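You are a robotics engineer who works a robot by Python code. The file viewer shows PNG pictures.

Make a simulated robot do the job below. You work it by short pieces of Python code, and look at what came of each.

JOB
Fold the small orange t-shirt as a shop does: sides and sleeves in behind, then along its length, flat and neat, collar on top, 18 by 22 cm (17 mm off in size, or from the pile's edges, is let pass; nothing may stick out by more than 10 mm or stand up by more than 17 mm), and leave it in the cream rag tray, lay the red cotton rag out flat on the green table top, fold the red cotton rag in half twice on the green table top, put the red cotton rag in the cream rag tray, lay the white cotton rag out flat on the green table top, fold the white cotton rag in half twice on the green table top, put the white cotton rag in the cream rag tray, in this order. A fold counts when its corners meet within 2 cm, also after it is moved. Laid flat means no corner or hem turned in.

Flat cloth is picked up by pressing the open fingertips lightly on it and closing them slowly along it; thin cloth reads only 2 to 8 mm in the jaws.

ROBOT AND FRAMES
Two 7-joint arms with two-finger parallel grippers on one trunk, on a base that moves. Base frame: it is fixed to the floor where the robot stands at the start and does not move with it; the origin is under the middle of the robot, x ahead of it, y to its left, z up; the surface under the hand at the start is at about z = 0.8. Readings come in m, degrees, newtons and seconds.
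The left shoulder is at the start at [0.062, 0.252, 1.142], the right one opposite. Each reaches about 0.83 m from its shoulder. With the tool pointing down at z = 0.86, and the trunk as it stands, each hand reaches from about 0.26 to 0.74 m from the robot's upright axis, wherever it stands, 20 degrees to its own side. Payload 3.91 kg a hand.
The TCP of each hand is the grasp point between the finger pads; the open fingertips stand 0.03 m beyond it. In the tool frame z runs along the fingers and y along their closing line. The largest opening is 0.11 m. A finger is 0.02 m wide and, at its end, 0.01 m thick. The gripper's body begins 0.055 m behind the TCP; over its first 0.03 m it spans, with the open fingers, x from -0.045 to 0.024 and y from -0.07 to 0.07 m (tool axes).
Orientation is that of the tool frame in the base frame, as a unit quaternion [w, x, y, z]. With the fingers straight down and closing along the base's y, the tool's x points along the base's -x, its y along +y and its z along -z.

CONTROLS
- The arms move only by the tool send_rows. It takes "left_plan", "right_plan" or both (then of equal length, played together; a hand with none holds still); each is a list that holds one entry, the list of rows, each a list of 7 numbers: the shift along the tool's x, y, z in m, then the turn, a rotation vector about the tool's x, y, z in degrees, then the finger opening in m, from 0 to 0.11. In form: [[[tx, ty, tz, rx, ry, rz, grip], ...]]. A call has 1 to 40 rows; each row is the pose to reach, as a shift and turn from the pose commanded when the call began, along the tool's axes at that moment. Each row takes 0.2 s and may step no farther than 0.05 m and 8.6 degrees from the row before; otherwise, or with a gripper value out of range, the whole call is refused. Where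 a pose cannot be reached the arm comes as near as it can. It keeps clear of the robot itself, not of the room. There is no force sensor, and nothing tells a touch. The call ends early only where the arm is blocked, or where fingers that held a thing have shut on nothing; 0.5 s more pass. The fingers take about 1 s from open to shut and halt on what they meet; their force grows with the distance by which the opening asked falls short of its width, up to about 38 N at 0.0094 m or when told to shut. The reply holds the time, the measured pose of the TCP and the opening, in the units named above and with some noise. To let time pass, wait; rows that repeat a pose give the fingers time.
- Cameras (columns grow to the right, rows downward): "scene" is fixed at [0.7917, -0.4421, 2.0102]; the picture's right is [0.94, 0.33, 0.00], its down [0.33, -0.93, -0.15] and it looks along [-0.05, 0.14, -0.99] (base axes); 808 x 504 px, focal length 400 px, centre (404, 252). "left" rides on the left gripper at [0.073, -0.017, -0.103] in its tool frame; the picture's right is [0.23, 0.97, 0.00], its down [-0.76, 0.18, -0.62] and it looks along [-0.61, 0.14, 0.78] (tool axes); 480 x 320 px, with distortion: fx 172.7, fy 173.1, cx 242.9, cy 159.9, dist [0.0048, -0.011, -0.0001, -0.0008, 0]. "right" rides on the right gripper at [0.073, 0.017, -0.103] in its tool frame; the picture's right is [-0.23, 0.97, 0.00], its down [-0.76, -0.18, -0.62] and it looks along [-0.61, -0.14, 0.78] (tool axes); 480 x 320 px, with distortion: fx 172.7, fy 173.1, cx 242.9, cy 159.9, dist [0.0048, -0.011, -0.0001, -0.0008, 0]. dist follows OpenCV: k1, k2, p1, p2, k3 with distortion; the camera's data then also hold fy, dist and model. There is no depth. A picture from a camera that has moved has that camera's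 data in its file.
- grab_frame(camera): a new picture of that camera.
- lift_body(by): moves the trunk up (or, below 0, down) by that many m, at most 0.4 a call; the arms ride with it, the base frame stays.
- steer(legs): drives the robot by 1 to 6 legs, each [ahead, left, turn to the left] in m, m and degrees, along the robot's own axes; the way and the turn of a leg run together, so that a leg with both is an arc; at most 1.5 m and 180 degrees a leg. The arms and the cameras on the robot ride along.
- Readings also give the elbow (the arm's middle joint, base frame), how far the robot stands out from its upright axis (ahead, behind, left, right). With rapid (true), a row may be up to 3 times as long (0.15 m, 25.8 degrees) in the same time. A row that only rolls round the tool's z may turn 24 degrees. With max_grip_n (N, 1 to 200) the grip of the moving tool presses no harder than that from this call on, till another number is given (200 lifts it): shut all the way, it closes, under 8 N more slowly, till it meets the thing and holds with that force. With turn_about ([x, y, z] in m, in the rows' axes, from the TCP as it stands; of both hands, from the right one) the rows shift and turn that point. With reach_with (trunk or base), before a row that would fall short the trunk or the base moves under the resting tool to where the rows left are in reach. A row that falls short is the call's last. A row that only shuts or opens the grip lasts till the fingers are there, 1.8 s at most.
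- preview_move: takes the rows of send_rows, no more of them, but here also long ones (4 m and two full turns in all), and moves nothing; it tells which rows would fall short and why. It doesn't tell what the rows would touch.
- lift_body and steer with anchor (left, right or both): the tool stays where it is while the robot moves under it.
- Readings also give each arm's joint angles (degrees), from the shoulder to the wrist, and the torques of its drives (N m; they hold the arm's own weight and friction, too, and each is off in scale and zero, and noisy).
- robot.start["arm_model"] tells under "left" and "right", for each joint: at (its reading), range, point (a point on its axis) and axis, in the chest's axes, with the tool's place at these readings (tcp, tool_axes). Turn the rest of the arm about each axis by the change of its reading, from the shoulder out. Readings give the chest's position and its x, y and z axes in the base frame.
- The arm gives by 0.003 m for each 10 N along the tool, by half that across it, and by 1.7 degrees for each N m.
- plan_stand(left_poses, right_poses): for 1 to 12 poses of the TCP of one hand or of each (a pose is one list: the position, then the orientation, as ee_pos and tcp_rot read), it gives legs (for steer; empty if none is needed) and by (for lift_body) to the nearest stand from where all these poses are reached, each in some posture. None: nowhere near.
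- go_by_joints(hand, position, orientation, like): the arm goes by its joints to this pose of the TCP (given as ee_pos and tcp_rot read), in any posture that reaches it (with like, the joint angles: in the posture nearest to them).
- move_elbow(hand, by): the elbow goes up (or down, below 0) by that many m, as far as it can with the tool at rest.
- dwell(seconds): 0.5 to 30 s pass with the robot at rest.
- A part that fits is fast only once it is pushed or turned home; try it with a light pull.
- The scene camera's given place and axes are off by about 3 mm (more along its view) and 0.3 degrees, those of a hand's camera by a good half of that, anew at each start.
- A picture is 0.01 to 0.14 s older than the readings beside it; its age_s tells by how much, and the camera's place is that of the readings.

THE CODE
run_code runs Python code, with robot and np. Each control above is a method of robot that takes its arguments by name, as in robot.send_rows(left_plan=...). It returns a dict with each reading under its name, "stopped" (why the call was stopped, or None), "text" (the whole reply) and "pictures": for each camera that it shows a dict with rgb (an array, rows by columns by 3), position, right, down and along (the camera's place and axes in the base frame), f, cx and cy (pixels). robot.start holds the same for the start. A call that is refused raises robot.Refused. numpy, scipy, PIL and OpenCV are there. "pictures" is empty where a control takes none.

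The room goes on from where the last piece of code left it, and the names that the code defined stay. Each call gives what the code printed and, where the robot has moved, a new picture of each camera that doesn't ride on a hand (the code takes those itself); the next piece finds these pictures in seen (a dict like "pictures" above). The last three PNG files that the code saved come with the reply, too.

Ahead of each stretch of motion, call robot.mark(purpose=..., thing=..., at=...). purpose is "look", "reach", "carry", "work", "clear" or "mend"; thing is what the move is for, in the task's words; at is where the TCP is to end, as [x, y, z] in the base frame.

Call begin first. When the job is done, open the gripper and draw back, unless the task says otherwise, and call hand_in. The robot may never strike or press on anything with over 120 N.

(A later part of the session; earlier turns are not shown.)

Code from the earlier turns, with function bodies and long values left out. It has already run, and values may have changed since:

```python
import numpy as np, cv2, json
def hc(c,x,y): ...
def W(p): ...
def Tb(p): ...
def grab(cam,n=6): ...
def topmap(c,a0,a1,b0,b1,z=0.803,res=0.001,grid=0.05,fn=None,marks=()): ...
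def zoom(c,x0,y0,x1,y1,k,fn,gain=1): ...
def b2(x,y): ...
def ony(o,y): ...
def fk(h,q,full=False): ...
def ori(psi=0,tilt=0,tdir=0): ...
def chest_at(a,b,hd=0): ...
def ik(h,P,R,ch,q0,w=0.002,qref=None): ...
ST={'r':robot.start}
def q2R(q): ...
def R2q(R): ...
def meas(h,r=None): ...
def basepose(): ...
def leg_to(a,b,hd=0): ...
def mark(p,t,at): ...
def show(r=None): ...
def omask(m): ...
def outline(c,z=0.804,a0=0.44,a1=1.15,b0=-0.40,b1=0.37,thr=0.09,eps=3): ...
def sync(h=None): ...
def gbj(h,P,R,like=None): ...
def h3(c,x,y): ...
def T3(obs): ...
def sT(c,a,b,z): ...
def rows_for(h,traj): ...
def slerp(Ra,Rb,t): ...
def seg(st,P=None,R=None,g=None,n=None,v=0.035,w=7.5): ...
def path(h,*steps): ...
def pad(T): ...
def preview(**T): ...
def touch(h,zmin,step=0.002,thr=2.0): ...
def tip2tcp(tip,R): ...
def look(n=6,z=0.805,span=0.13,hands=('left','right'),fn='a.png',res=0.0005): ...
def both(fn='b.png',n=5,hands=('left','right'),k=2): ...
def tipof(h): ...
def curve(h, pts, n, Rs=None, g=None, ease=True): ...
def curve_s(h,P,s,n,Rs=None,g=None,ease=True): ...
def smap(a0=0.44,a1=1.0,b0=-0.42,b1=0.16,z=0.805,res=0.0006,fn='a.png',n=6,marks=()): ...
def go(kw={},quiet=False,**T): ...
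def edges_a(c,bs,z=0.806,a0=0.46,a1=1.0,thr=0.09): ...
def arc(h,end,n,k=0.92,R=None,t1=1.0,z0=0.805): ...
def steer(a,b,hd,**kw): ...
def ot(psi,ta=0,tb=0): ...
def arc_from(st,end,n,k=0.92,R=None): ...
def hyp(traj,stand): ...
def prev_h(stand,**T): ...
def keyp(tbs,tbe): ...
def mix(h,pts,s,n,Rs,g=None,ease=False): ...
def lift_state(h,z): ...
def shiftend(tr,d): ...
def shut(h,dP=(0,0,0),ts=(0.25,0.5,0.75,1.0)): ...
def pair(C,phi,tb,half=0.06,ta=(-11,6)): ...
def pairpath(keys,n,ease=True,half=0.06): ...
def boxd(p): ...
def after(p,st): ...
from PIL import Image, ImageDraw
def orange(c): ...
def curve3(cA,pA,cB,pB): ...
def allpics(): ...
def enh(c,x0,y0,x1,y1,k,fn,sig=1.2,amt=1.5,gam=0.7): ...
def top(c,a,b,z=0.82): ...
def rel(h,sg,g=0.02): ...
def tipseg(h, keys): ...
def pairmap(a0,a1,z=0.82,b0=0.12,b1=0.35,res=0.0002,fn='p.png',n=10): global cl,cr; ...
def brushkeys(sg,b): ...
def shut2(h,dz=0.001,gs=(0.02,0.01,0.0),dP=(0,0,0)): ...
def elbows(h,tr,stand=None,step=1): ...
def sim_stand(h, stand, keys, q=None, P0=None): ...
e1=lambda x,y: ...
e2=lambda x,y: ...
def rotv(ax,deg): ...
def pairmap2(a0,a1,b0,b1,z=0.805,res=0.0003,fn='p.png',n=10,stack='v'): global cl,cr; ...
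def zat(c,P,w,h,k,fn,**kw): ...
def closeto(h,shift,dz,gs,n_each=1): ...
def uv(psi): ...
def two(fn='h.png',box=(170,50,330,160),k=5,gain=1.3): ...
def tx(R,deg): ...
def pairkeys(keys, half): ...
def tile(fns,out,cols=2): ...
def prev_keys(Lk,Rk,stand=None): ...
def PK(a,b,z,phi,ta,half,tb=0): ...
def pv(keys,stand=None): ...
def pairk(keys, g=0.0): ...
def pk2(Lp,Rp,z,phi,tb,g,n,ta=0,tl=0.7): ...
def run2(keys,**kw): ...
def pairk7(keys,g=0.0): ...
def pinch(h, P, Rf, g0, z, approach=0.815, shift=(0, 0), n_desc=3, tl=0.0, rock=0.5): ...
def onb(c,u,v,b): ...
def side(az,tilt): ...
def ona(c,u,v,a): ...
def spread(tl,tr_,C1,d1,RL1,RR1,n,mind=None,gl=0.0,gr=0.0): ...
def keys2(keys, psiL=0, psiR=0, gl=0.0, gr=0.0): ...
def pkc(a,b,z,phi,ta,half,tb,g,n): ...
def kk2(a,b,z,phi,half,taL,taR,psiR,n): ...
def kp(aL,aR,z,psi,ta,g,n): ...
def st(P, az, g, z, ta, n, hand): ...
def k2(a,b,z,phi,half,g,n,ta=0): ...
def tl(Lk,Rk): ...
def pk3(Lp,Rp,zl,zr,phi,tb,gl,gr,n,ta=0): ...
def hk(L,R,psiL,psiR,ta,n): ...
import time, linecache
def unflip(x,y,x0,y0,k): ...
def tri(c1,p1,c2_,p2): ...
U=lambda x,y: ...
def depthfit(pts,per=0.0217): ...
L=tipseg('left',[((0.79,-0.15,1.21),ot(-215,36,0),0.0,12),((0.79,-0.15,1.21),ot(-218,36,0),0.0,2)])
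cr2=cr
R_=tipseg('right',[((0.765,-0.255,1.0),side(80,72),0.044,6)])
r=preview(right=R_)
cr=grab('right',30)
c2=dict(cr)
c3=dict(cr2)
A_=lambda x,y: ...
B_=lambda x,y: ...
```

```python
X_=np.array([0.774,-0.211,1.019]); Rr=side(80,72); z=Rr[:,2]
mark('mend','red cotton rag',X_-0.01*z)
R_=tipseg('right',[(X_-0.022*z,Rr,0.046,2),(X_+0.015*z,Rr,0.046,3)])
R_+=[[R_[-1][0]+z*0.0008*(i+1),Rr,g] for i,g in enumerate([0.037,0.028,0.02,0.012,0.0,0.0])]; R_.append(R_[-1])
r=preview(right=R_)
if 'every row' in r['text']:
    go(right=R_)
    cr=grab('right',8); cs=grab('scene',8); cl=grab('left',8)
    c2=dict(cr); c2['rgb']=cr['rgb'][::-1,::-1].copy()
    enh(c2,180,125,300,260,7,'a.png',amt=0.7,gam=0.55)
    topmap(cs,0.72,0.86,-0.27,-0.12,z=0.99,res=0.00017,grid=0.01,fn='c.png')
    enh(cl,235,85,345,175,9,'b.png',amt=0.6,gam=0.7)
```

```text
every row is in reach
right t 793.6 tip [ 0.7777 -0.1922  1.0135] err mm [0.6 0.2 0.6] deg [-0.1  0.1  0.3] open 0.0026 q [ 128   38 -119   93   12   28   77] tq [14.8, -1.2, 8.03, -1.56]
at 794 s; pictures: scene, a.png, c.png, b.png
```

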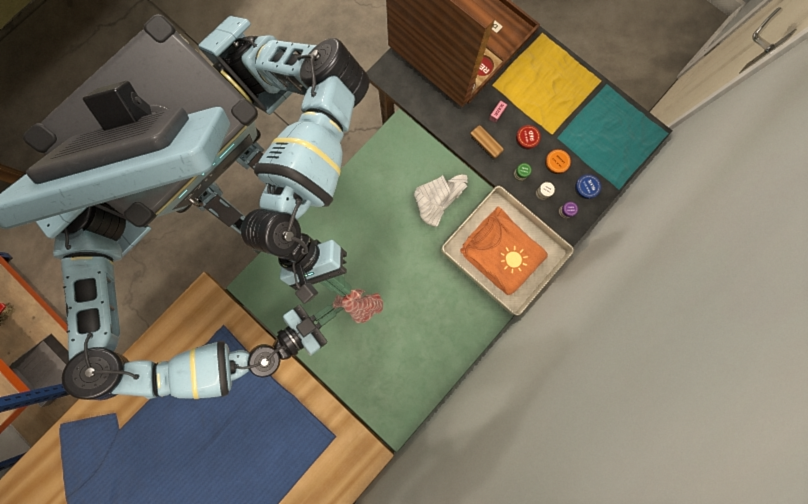

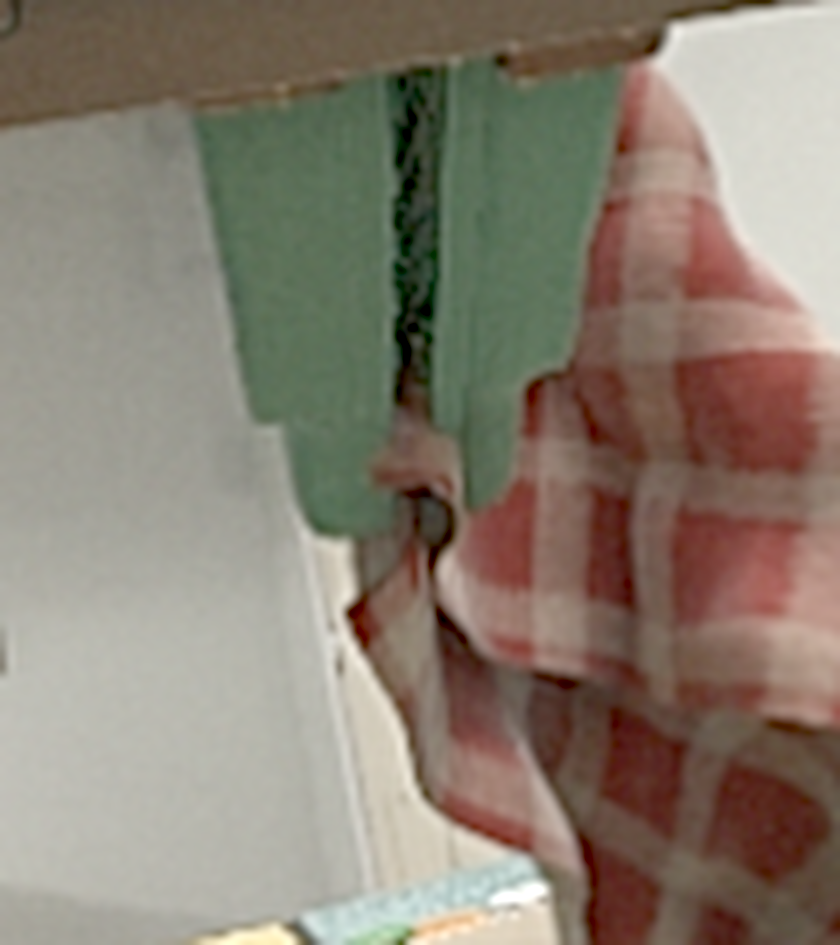

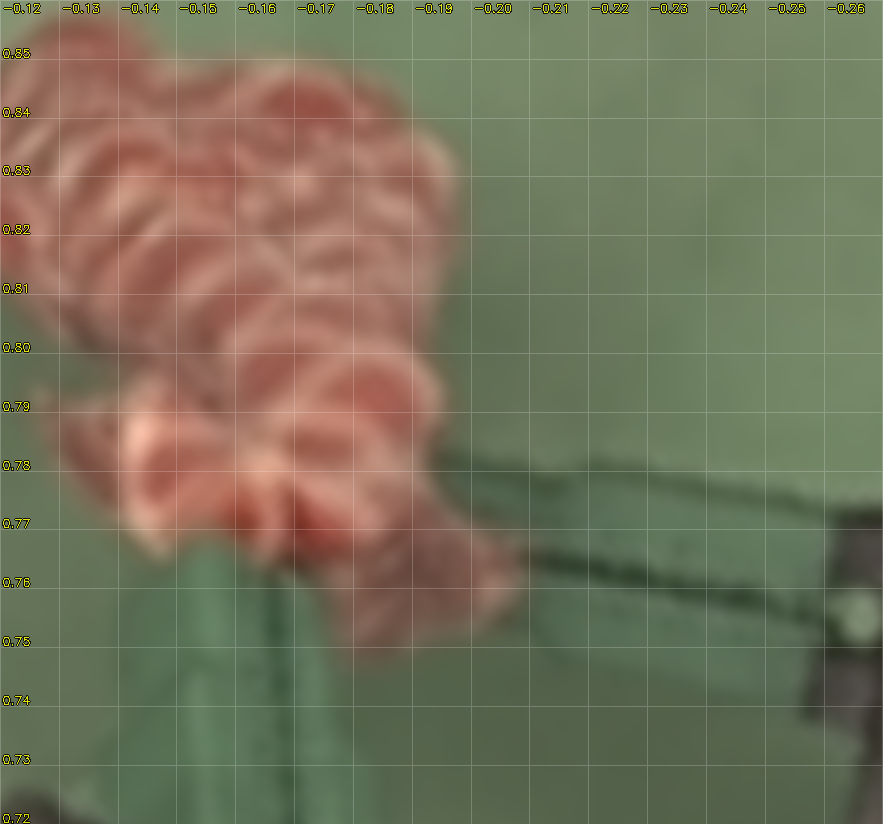

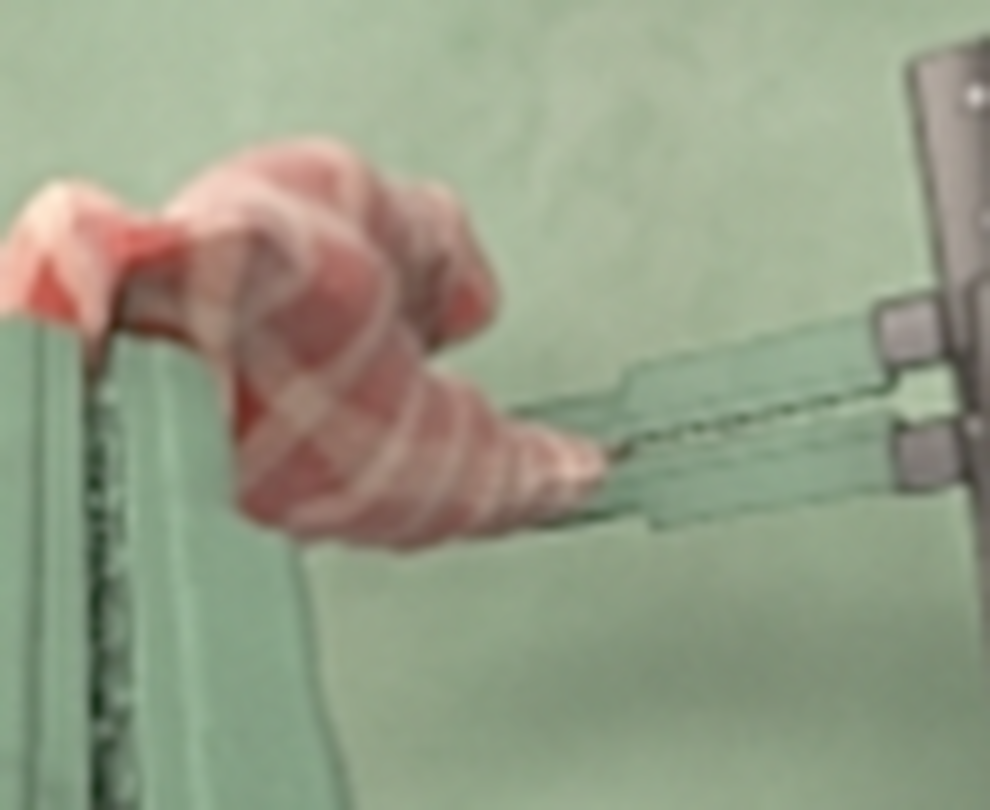

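```python
tl_=tipof('left'); tr_=tipof('right')
for psi,ta,tb in[(-235,28,0),(-245,28,0),(-245,28,-15),(-245,28,15),(-255,20,-20),(-255,20,20),(-250,10,0),(-250,45,0)]:
    L,R_=spread(tl_,tr_,(0.78,-0.15,1.11),(0,0.235,0),ot(psi,ta,tb),ot(90,28,0),16,mind=0.012)
    e=elbows('left',L,step=5)[-1]
    print(psi,ta,tb,e,ot(psi,ta,tb)[:,0].round(2))
print(elbows('right',R_,step=4))
```

```text
-235 28 0 ([0.52, 0.23, 1.29], 0, [147, 32, -102, 99, 90, -79, -168]) [ 0.51 -0.82  0.27]
-245 28 0 ([0.51, 0.23, 1.31], 7, [151, 31, -108, 102, 90, -75, -171]) [ 0.37 -0.91  0.2 ]
-245 28 -15 ([0.5, 0.28, 1.28], 9, [147, 40, -104, 107, 90, -65, -171]) [ 0.32 -0.85  0.42]
-245 28 15 ([0.52, 0.18, 1.33], 6, [154, 21, -112, 98, 90, -84, -171]) [ 0.43 -0.9  -0.03]
-255 20 -20 ([0.5, 0.28, 1.28], 25, [148, 40, -105, 109, 90, -62, -171]) [ 0.19 -0.89  0.41]
-255 20 20 ([0.53, 0.16, 1.32], 27, [152, 18, -111, 97, 90, -91, -171]) [ 0.3  -0.92 -0.24]
-250 10 0 ([0.56, 0.21, 1.23], 32, [133, 28, -83, 93, 90, -98, -171]) [ 0.34 -0.94  0.06]
-250 45 0 ([0.51, 0.25, 1.3], 0, [150, 35, -108, 114, 71, -72, -167]) [ 0.24 -0.94  0.24]
[([0.54, -0.6, 1.2], 0, [132, 38, -122, 94, 10, 26, 80]), ([0.52, -0.57, 1.29], 0, [152, 31, -139, 99, 6, 23, 89]), ([0.49, -0.52, 1.37], 0, [166, 21, -146, 101, -25, 25, 122]), ([0.48, -0.5, 1.39], 0, [169, 18, -138, 99, -58, 43, 150]), ([0.48, -0.49, 1.39], 0, [169, 16, -133, 97, -66, 54, 154])]
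at 794 s; pictures: none, as the robot has not moved
```

```python
for (psl,tal,psr,tar) in[(-245,42,80,35),(-240,38,75,30),(-240,40,70,35)]:
    L,R_=spread(tl_,tr_,(0.85,-0.15,1.10),(0,0.235,0),ot(psl,tal,0),ot(psr,tar,0),16,mind=0.012)
    def ext(T,keys,b,ps):
        P0,R0,g=T[-1]; out=[]
        for a,z,ta in keys:
            R=ot(ps,ta,0); out.append([tip2tcp(np.array([a,b,z]),R),R,0.0])
        return T+out
    ks=[(0.86,1.06,None),(0.82,1.03,None),(0.77,1.0,None),(0.72,0.95,None),(0.68,0.90,None),(0.64,0.85,None),(0.61,0.81,None)]
    L2=ext(L,[(a,z,tal-(tal-15)*i/6) for i,(a,z,_) in enumerate(ks)],-0.0325,psl); R2=ext(R_,[(a,z,tar-(tar-15)*i/6) for i,(a,z,_) in enumerate(ks)],-0.2675,psr)
    print(psl,tal,psr,tar)
    for e in elbows('left',L2,step=2)[7:]: print(' L',e)
    for e in elbows('right',R2,step=2)[7:]: print(' R',e)
    preview(left=L2,right=R2)
```

```text
-245 42 80 35
 L ([0.52, 0.21, 1.31], 0, [153, 27, -117, 96, 81, -61, -171])
 L ([0.53, 0.21, 1.29], 0, [148, 26, -120, 96, 75, -57, -168])
 L ([0.52, 0.23, 1.29], 0, [148, 30, -122, 112, 76, -61, -159])
 L ([0.54, 0.23, 1.25], 0, [141, 30, -125, 125, 69, -61, -146])
 L ([0.56, 0.22, 1.19], 0, [130, 28, -129, 128, 62, -60, -138])
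 L ([0.56, 0.22, 1.19], 0, [130, 28, -129, 128, 62, -60, -138])
 R ([0.49, -0.44, 1.39], 0, [168, 7, -146, 89, -59, 38, 158])
 R ([0.51, -0.43, 1.37], 0, [163, 5, -146, 87, -67, 38, 164])
 R ([0.5, -0.44, 1.38], 4, [166, 7, -146, 104, -68, 36, 171])
 R ([0.52, -0.45, 1.35], 17, [159, 8, -146, 112, -67, 34, 171])
 R ([0.56, -0.45, 1.29], 25, [146, 9, -146, 113, -69, 33, 171])
 R ([0.56, -0.45, 1.29], 25, [146, 9, -146, 113, -69, 33, 171])
every row is in reach
-240 38 75 30
 L ([0.52, 0.21, 1.31], 0, [152, 26, -117, 93, 87, -62, -171])
 L ([0.54, 0.2, 1.29], 0, [148, 25, -119, 93, 82, -58, -169])
 L ([0.53, 0.23, 1.29], 0, [149, 30, -121, 110, 80, -61, -158])
 L ([0.54, 0.23, 1.25], 0, [141, 30, -125, 124, 71, -61, -142])
 L ([0.56, 0.22, 1.19], 0, [130, 28, -129, 128, 62, -60, -133])
 L ([0.56, 0.22, 1.19], 0, [130, 28, -129, 128, 62, -60, -133])
 R ([0.49, -0.44, 1.38], 0, [167, 6, -146, 84, -50, 43, 154])
 R ([0.51, -0.43, 1.36], 0, [162, 5, -146, 82, -56, 42, 159])
 R ([0.5, -0.44, 1.38], 3, [166, 7, -146, 101, -62, 38, 171])
 R ([0.53, -0.45, 1.35], 17, [158, 8, -146, 111, -62, 35, 171])
 R ([0.56, -0.46, 1.28], 27, [146, 9, -146, 112, -66, 33, 171])
 R ([0.56, -0.46, 1.28], 27, [146, 9, -146, 112, -66, 33, 171])
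every row is in reach
-240 40 70 35
 L ([0.53, 0.22, 1.28], 0, [145, 29, -107, 94, 78, -69, -170])
 L ([0.54, 0.22, 1.26], 0, [141, 29, -109, 94, 73, -65, -168])
 L ([0.53, 0.24, 1.25], 0, [140, 33, -111, 111, 74, -69, -158])
 L ([0.54, 0.25, 1.21], 0, [132, 35, -116, 124, 67, -69, -145])
 L ([0.55, 0.25, 1.16], 0, [122, 33, -121, 128, 60, -68, -137])
 L ([0.55, 0.25, 1.16], 0, [122, 33, -121, 128, 60, -68, -137])
 R ([0.49, -0.44, 1.39], 0, [168, 7, -146, 89, -59, 38, 168])
 R ([0.51, -0.43, 1.37], 2, [163, 5, -146, 86, -64, 38, 171])
 R ([0.5, -0.45, 1.38], 9, [165, 8, -146, 101, -60, 37, 171])
 R ([0.53, -0.45, 1.34], 21, [158, 9, -146, 110, -60, 35, 171])
 R ([0.56, -0.46, 1.28], 29, [145, 10, -146, 111, -62, 33, 171])
 R ([0.56, -0.46, 1.28], 29, [145, 10, -146, 111, -62, 33, 171])
right hand would fall short: row 21, 22 (row 21: joint 6, 7 at its end (1 is at the shoulder); short by 0.042 m and 3.0 degrees; another posture of the arm reaches the last pose; with reach_with the robot looks for a place from which the rows are in reach)
at 794 s; pictures: scene
```

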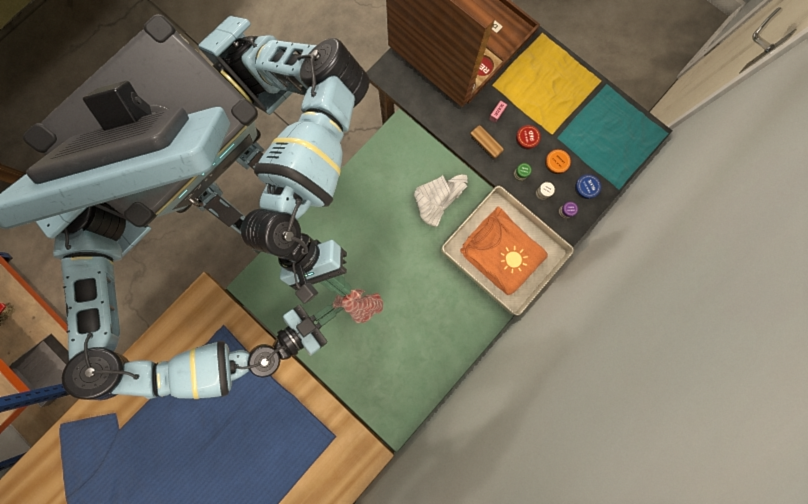

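```python
L,R_=spread(tl_,tr_,(0.85,-0.15,1.10),(0,0.232,0),ot(-243,42,0),ot(92,33,10),16,mind=0.012)
for e in elbows('left',L,step=4): print(' L',e)
for e in elbows('right',R_,step=4): print(' R',e)
r=preview(left=L,right=R_)
if 'every row' in r['text']:
    mark('mend','red cotton rag',(0.83,-0.15,1.12))
    go(left=L,right=R_); time.sleep(2.7)
    cs=grab('scene',8); topmap(cs,0.72,0.98,-0.34,0.04,z=1.0,res=0.0004,grid=0.02,fn='c.png')
    cl=grab('left',5); cr=grab('right',5)
    Image.fromarray(np.vstack([cl['rgb'][:250],cr['rgb'][:250]])).resize((960,1000),Image.BICUBIC).save('b.png')
```

```text
L ([0.53, 0.13, 1.34], 0, [153, 13, -98, 82, 92, -82, -150])
 L ([0.53, 0.16, 1.33], 0, [152, 18, -100, 87, 89, -80, -156])
 L ([0.53, 0.19, 1.31], 0, [150, 24, -103, 91, 84, -75, -163])
 L ([0.53, 0.22, 1.29], 0, [147, 28, -106, 95, 78, -70, -169])
 L ([0.53, 0.22, 1.28], 0, [146, 29, -109, 96, 75, -67, -171])
 R ([0.54, -0.6, 1.2], 0, [131, 38, -121, 94, 10, 27, 79])
 R ([0.53, -0.58, 1.27], 0, [147, 32, -135, 95, 5, 24, 86])
 R ([0.51, -0.53, 1.34], 0, [160, 22, -146, 94, -12, 22, 105])
 R ([0.49, -0.49, 1.37], 0, [166, 15, -146, 91, -42, 29, 132])
 R ([0.49, -0.46, 1.38], 0, [168, 11, -146, 88, -51, 34, 138])
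every row is in reach
left t 797.5 tip [ 0.8503 -0.0346  1.0993] err mm [ 0.4 -0.5 -0.7] deg [-0.   0.1 -0.3] open 0.0017 q [ 144   30 -109   96   74  -66 -171] tq [19.21, 0.94, 7.15, -3.16]
right t 797.5 tip [ 0.8499 -0.2663  1.1005] err mm [-0.2 -0.3  0.5] deg [ 0.  -0.3 -0. ] open 0.0026 q [ 166   10 -147   88  -51   33  138] tq [14.34, 1.85, 2.72, -5.75]
at 798 s; pictures: scene, c.png, b.png
```

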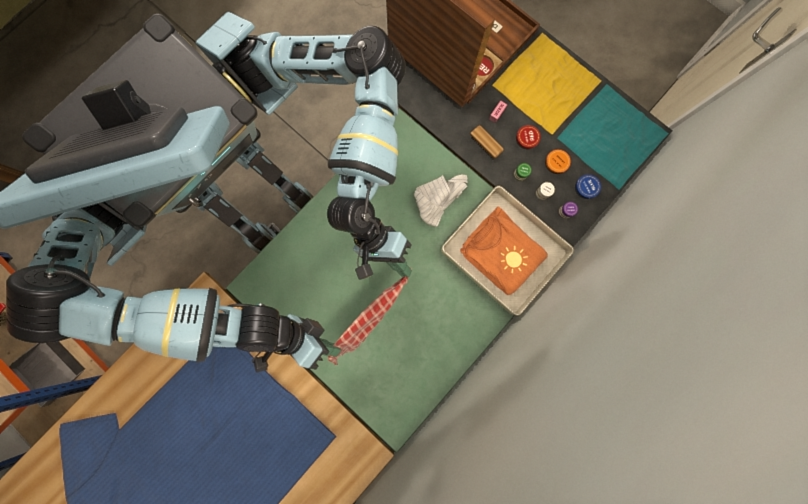

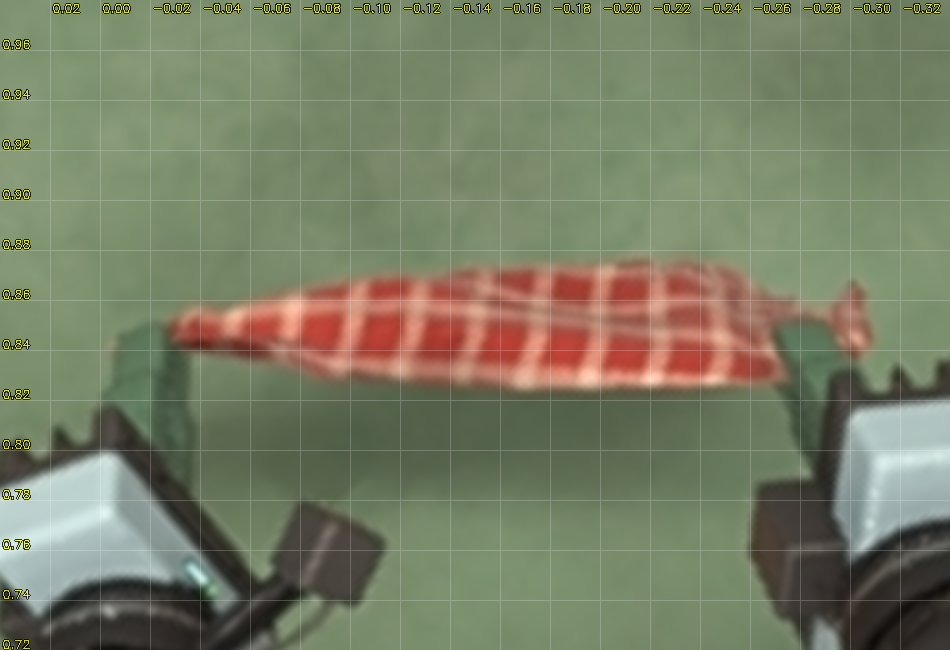

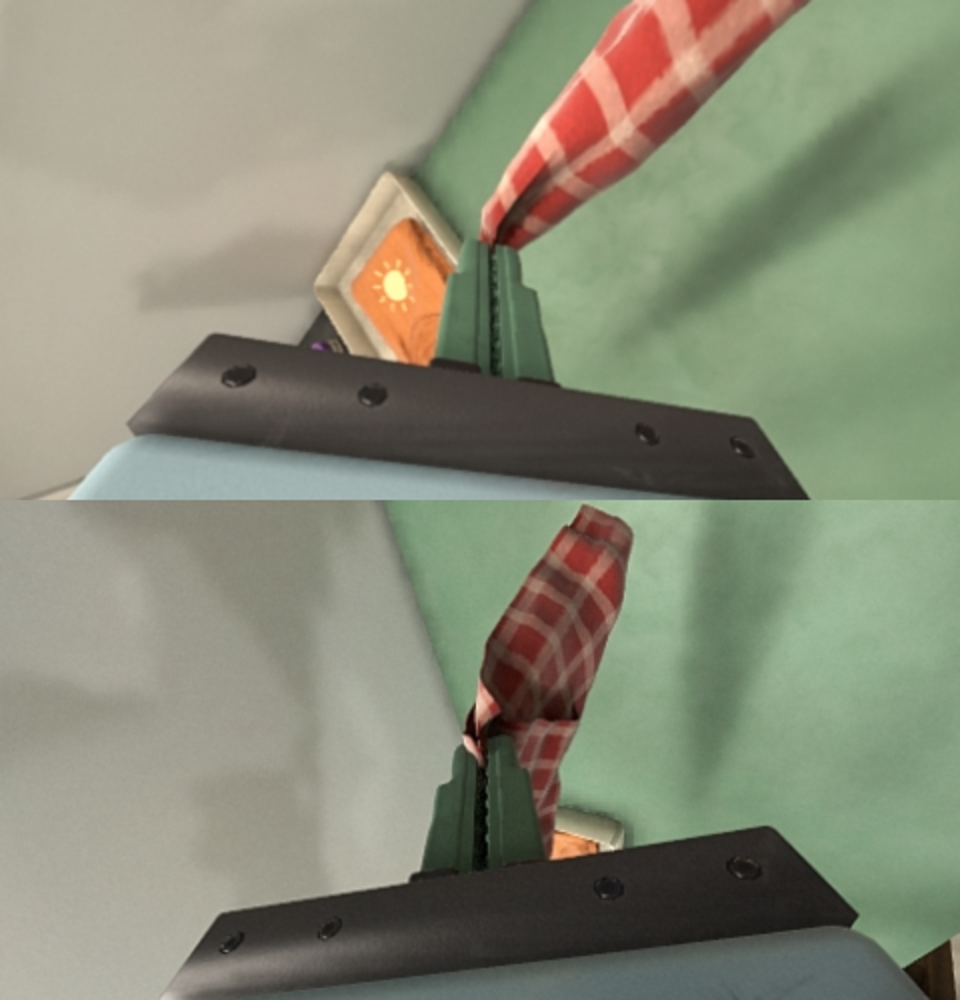

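```python
cr=grab('right',15); cs=grab('scene',15); cl=grab('left',10)
enh(cr,215,0,335,190,6,'a.png',amt=0.7,gam=0.6)
topmap(cs,0.80,0.90,-0.30,-0.16,z=1.09,res=0.00015,grid=0.01,fn='c.png')
enh(cl,220,0,480,150,4,'b.png',amt=0.7,gam=0.7)
print([robot.grab_frame(camera='right').get('right_opening') for _ in range(3)])
```

```text
[None, None, None]
at 798 s; pictures: a.png, c.png, b.png
```

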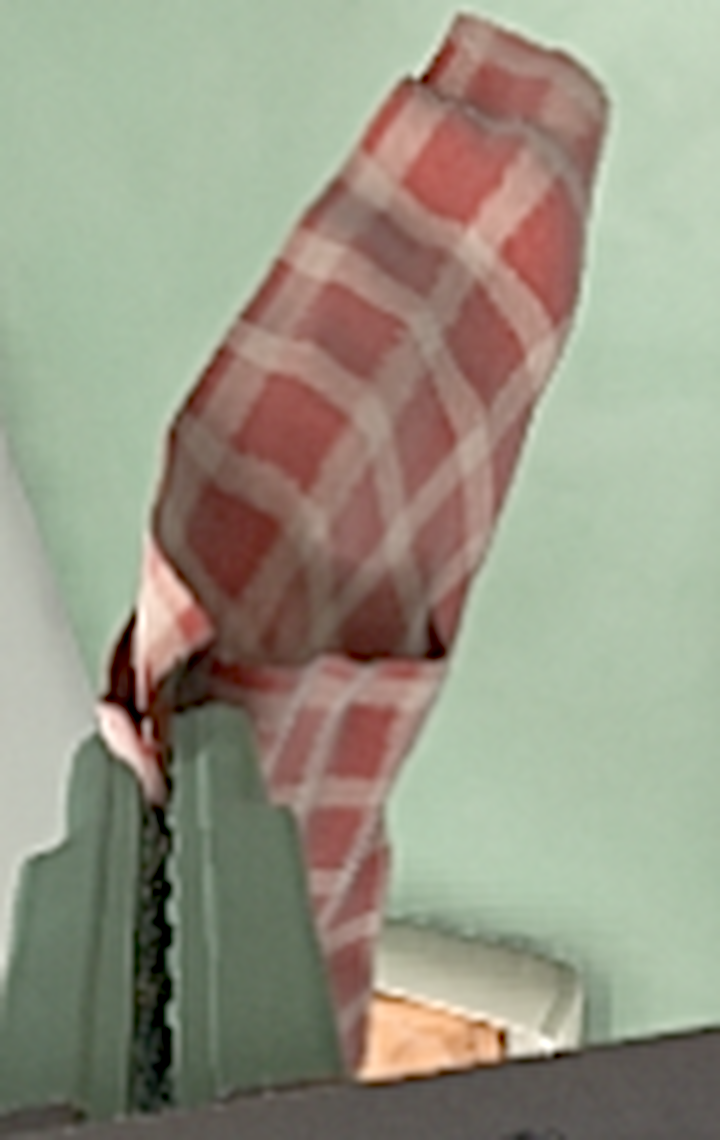

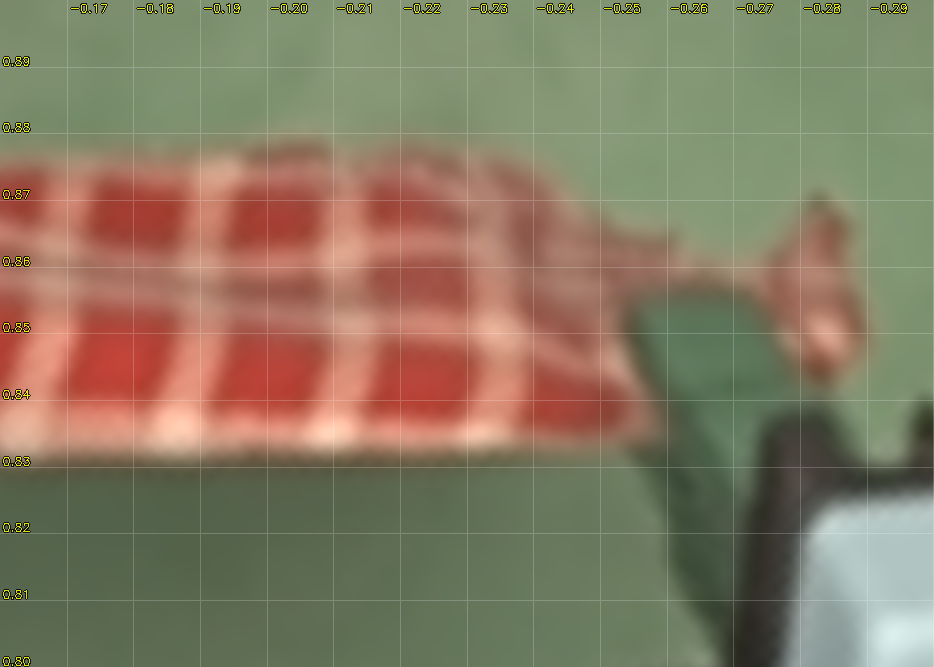

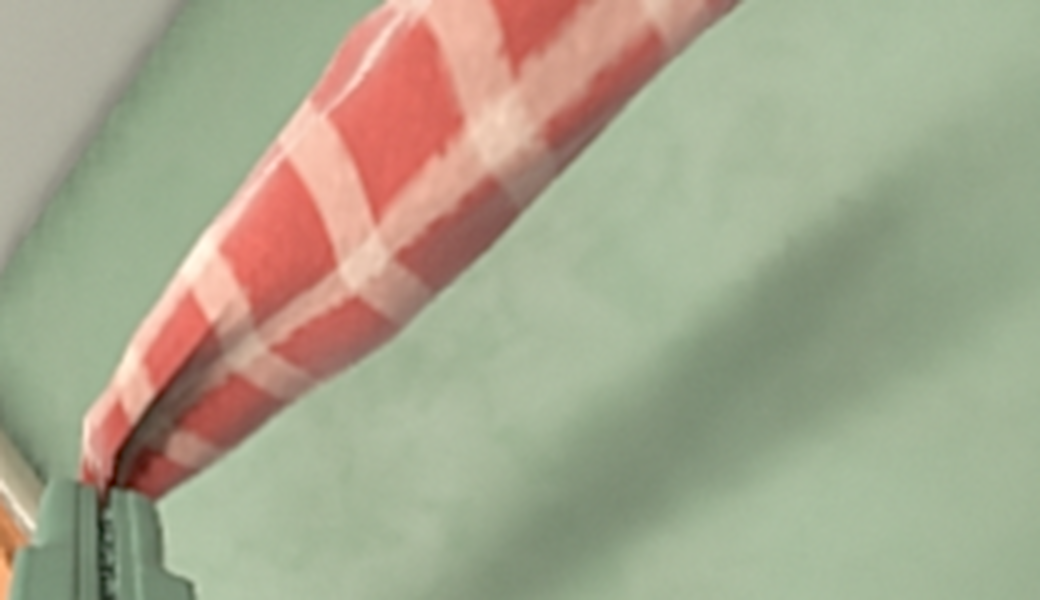

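```python
R_=tipseg('right',[((0.85,-0.264,1.10),ot(92,22,48),0.0,6),((0.85,-0.280,1.10),ot(92,22,52),0.0,4)])
r=preview(right=R_); print(elbows('right',R_,step=4))
if 'every row' in r['text']:
    mark('mend','red cotton rag',(0.84,-0.30,1.12))
    go(kw=dict(max_grip_n=4),right=R_); time.sleep(1.5)
    print(ST['r']['left_opening'])
    cs=grab('scene',8); topmap(cs,0.76,0.94,-0.34,0.02,z=1.09,res=0.0004,grid=0.02,fn='c.png')
    cl=grab('left',5); cr=grab('right',5)
    Image.fromarray(np.vstack([cl['rgb'][:250],cr['rgb'][:250]])).resize((960,1000),Image.BICUBIC).save('b.png')
```

```text
every row is in reach
[([0.5, -0.49, 1.37], 0, [165, 16, -143, 88, -48, 34, 134]), ([0.52, -0.58, 1.29], 0, [149, 33, -124, 84, -36, 36, 113]), ([0.52, -0.61, 1.25], 0, [142, 39, -116, 82, -29, 39, 104]), ([0.52, -0.61, 1.24], 0, [141, 40, -115, 82, -29, 39, 103])]
right t 800.5 tip [ 0.8493 -0.2792  1.1002] err mm [-0.8  0.8  0.1] deg [ 0.1 -0.1 -0. ] open 0.0029 q [ 135   41 -107   82  -38   40  108] tq [14.99, 0.13, 7.64, -3.45]
0.0017
at 801 s; pictures: scene, c.png, b.png
```

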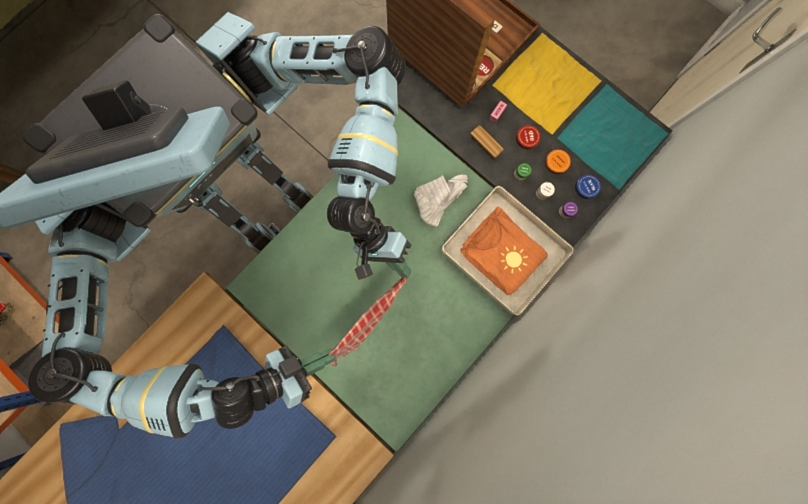

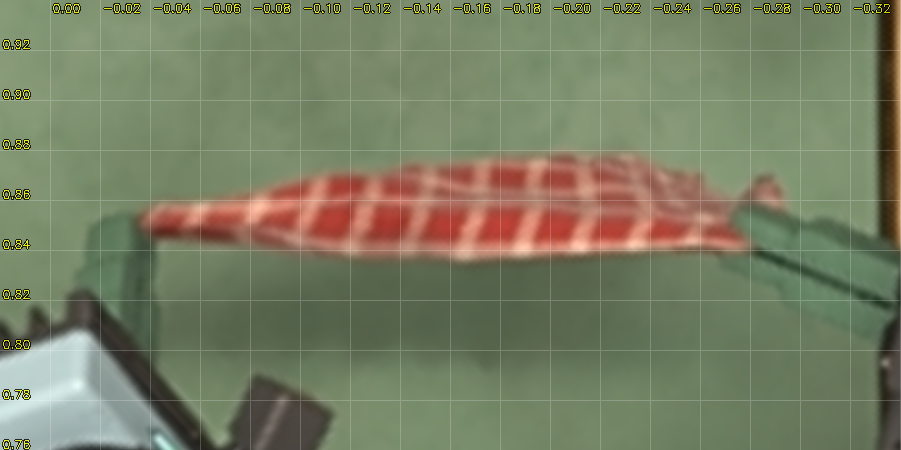

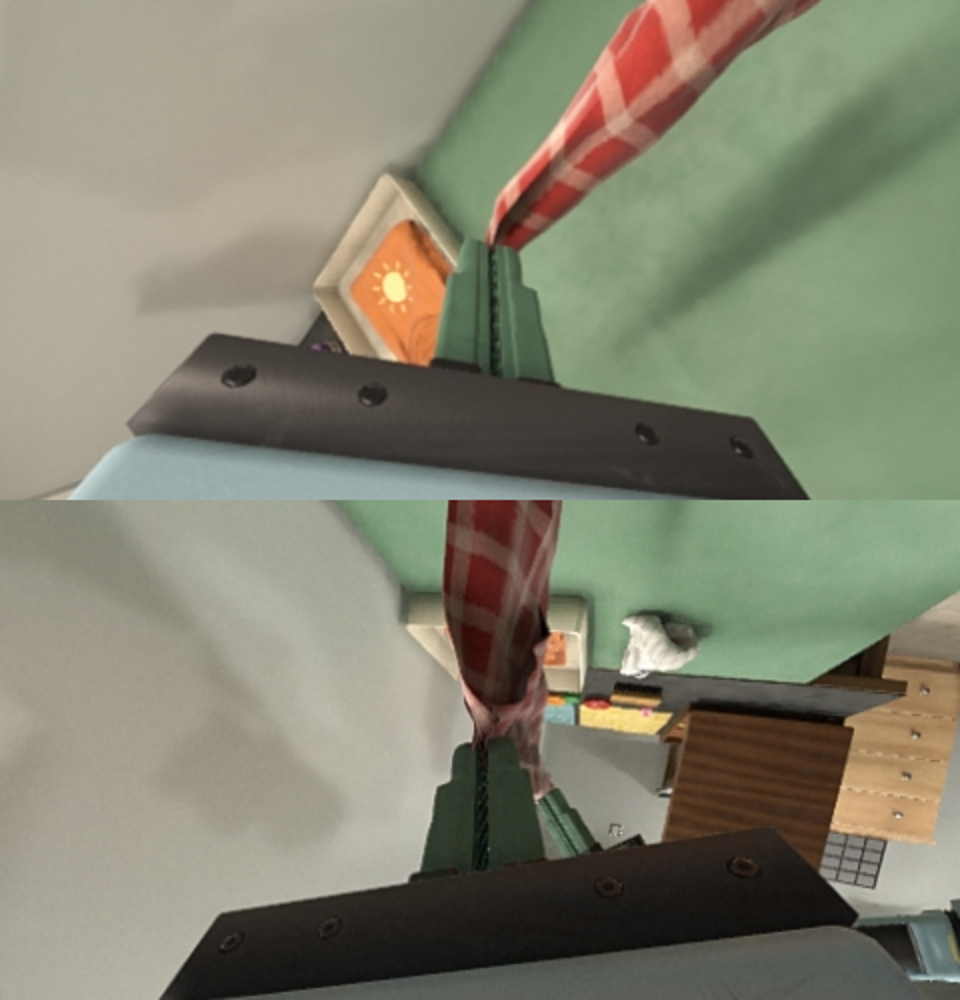

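```python
cr=grab('right',20); cs=grab('scene',15)
enh(cr,205,20,295,160,8,'a.png',amt=0.7,gam=0.5)
topmap(cs,0.81,0.89,-0.31,-0.17,z=1.09,res=0.00015,grid=0.01,fn='c.png')
print(ST['r']['right_joint torques'],ST['r']['left_joint torques'])
```

```text
[14.99, 0.13, 7.64, -3.45, 0.04, -0.46, -0.14] [19.11, 2.02, 6.41, -4.17, -0.82, -0.65, -0.1]
at 801 s; pictures: a.png, c.png
```

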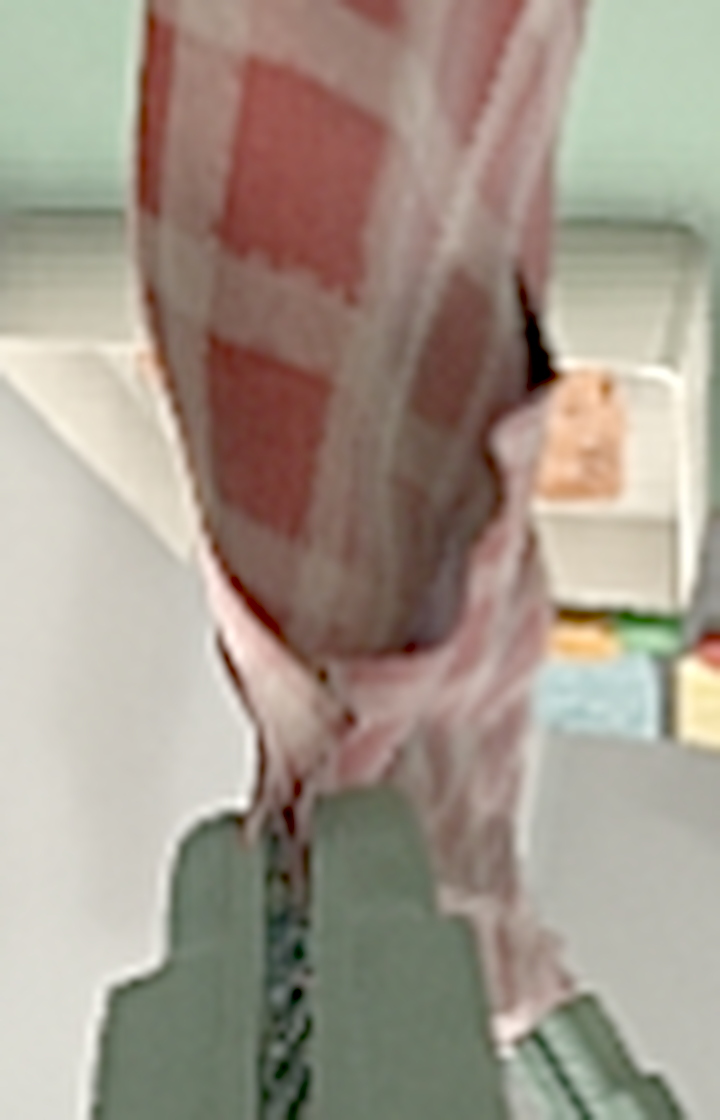

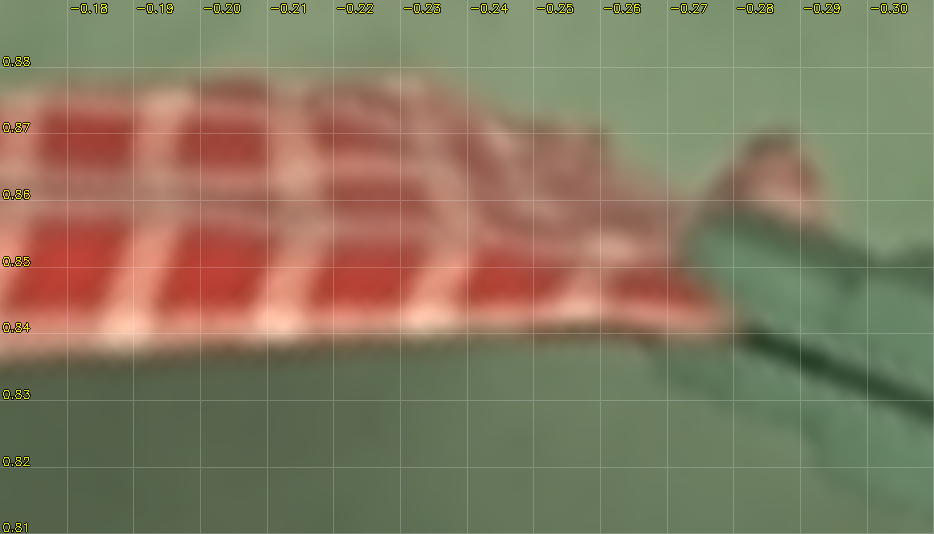

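```python
R_=tipseg('right',[((0.85,-0.281,1.10),ot(92,6,70),0.0,4),((0.85,-0.290,1.10),ot(92,4,72),0.0,4)])
r=preview(right=R_); print(elbows('right',R_,step=4))
if 'every row' in r['text']:
    go(kw=dict(max_grip_n=2),right=R_); time.sleep(1.0)
    print(ST['r']['left_opening'],ST['r']['left_joint torques'])
    cr=grab('right',12); cs=grab('scene',10)
    enh(cr,205,20,295,160,8,'a.png',amt=0.7,gam=0.5)
    topmap(cs,0.78,0.92,-0.34,-0.0,z=1.09,res=0.00035,grid=0.02,fn='c.png')
```

```text
every row is in reach
[([0.53, -0.62, 1.21], 0, [132, 41, -103, 78, -32, 46, 104]), ([0.54, -0.6, 1.17], 0, [121, 38, -94, 64, -18, 62, 96]), ([0.55, -0.6, 1.16], 0, [120, 37, -93, 61, -17, 65, 95])]
right t 802.9 tip [ 0.8494 -0.2896  1.1007] err mm [-0.6  0.3  0.6] deg [ 0.2 -0.1  0. ] open 0.0026 q [119  37 -93  61 -17  64  94] tq [17.1, 2.08, 6.52, -2.13]
0.0017 [19.41, 2.41, 6.7, -4.33, -0.87, -0.51, -0.06]
at 803 s; pictures: scene, a.png, c.png
```

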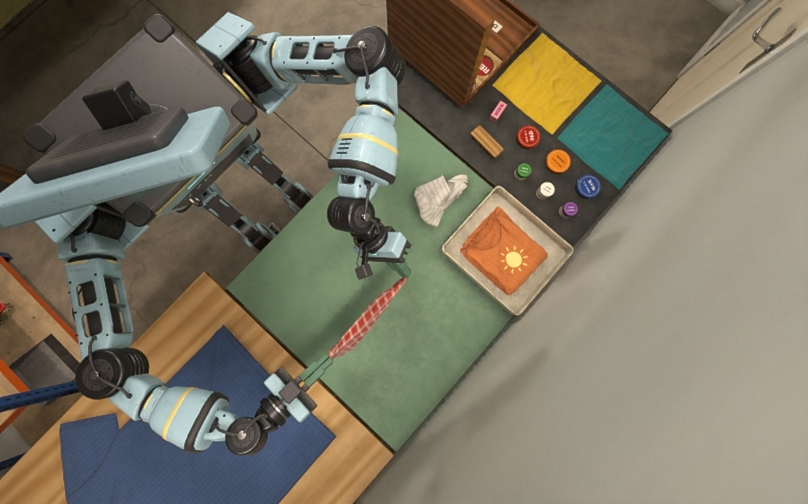

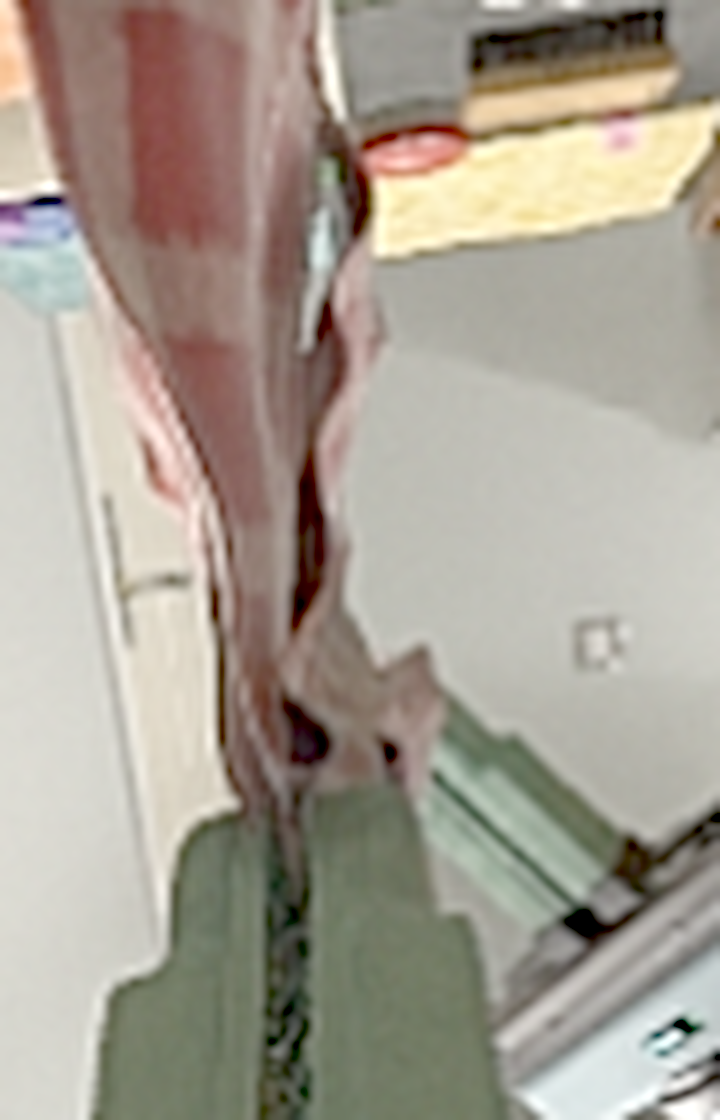

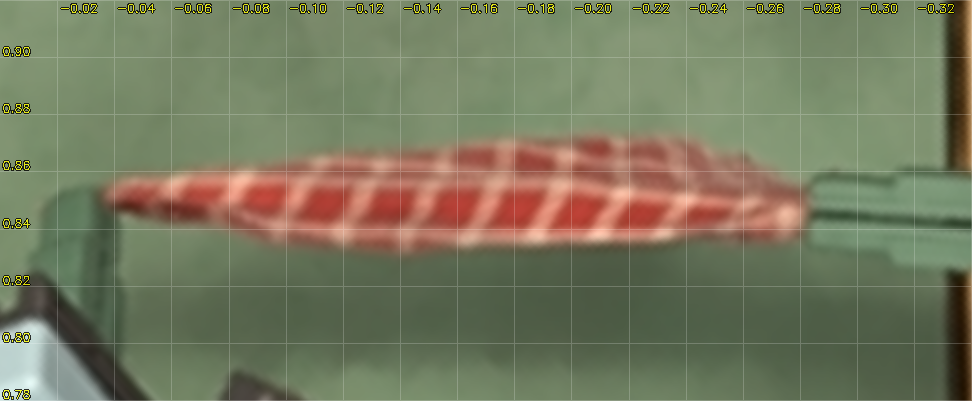

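```python
b=-0.290
for i in range(4):
    b-=0.003
    go(right=tipseg('right',[((0.85,b,1.10),ot(92,4,72),0.0,1)]),quiet=True)
    o=ST['r']['right_opening']; print(round(b,3),o,ST['r']['left_joint torques'][:4])
    if o<0.0022: break
time.sleep(1.0)
cr=grab('right',12); cs=grab('scene',10)
enh(cr,205,20,295,160,8,'a.png',amt=0.7,gam=0.5)
topmap(cs,0.78,0.92,-0.34,-0.0,z=1.09,res=0.00035,grid=0.02,fn='c.png')
```

```text
-0.293 0.0024 [19.58, 2.15, 6.83, -4.07]
-0.296 0.0024 [19.23, 2.36, 6.55, -3.87]
NOTE stopped in row 1 (right hand): the held thing left the tool; the commanded pose is now the measured one ['stopped in row 1 (right hand): the held thing left the tool; the commanded pose is now the measured one']
t 805.1 stopped stopped in row 1 (right hand): the held thing left the tool; the commanded pose is now the measured one base [ 0.2   -0.167  0.2  ] chest [ 0.243 -0.169  1.157]
  left [ 0.8304 -0.0333  1.1221] z [ 0.67 -0.   -0.74] x [ 0.33 -0.89  0.3 ] open 0.0017 q [144.0, 29.8, -108.7, 96.5, 74.2, -66.6, -171.1] elb [0.53 0.22 1.28]
  right [ 0.8481 -0.3281  1.1094] z [ 0.05  0.95 -0.3 ] x [ 0.08 -0.31 -0.95] open 0.0 q [118.8, 37.4, -92.7, 60.2, -17.2, 65.6, 93.7] elb [ 0.54 -0.6   1.16]
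-0.299 0.0 [19.5, -0.07, 7.89, -2.94]
at 807 s; pictures: scene, a.png, c.png
```

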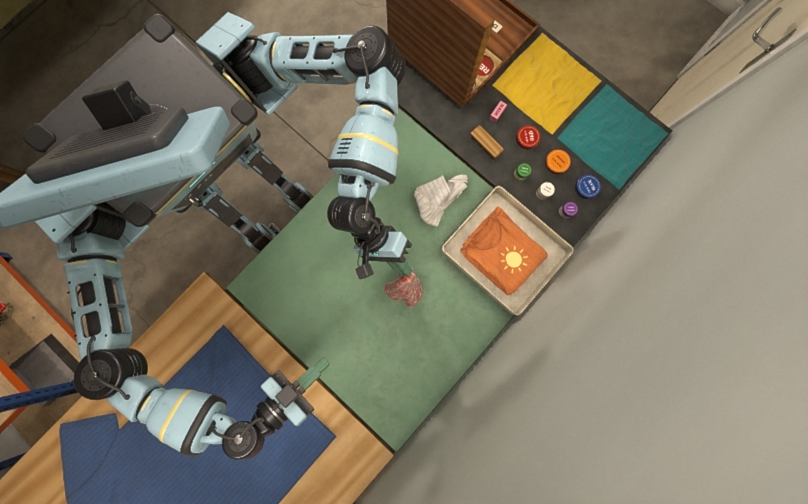

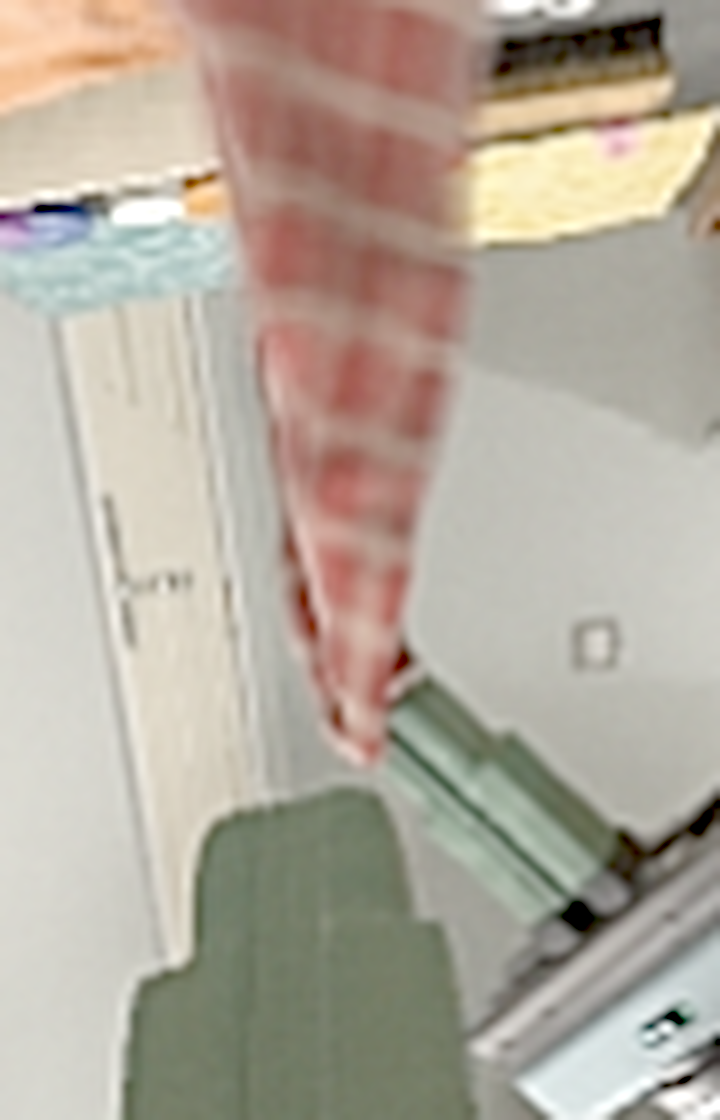

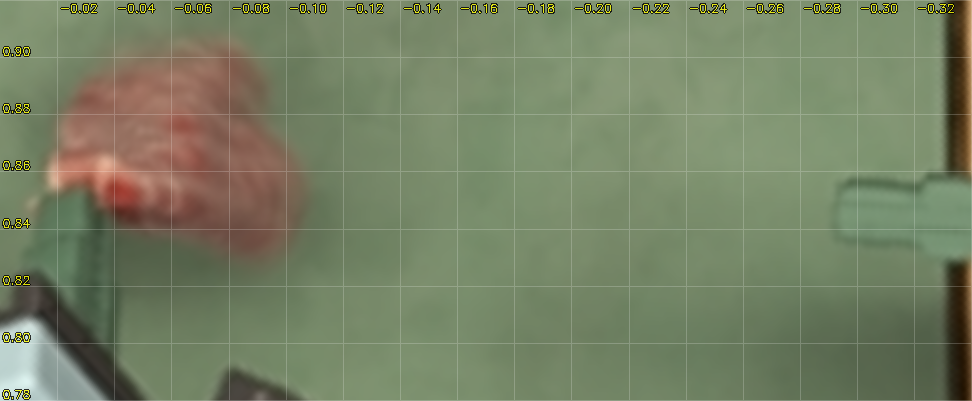

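```python
L=tipseg('left',[((0.82,-0.09,1.19),ot(-225,38,0),0.0,5),((0.80,-0.14,1.215),ot(-200,38,0),0.0,6),((0.80,-0.14,1.215),ot(-197,38,0),0.0,2)])
R_=tipseg('right',[((0.80,-0.30,1.02),side(82,72),0.044,6),((0.785,-0.275,0.985),side(78,72),0.044,5)])
r=preview(left=L,right=R_)
if 'every row' in r['text']:
    mark('mend','red cotton rag',(0.78,-0.30,0.995))
    go(kw=dict(max_grip_n=25),left=L,right=R_); time.sleep(2.7)
def looks(a0=0.72,a1=0.92,b0=-0.30,b1=-0.04,z=0.97,n=14):
    global cr,cs,cl,c2
    cr=grab('right',n); cs=grab('scene',8); cl=grab('left',6)
    c2=dict(cr); c2['rgb']=cr['rgb'][::-1,::-1].copy()
    enh(c2,170,125,310,290,6,'a.png',amt=0.7,gam=0.55)
    topmap(cs,a0,a1,b0,b1,z=z,res=0.00028,grid=0.01,fn='c.png')
    enh(cl,140,20,380,200,4,'b.png',amt=0.6,gam=0.7)
time.sleep(1); looks()
```

```text
every row is in reach
left t 812.6 tip [ 0.8    -0.1399  1.2147] err mm [ 0.1  0.  -0.2] deg [0.1 0.2 0.1] open 0.0017 q [ 152   14  -99   83   90  -81 -128] tq [18.76, 3.07, 6.48, -4.27]
right t 812.6 tip [ 0.7846 -0.2746  0.985 ] err mm [-0.5  0.4  0. ] deg [ 0.  -0.  -0.1] open 0.0439 q [108  50 -96  91 -20  36  95] tq [14.24, 1.27, 8.28, -0.45]
at 815 s; pictures: scene, a.png, c.png, b.png
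```

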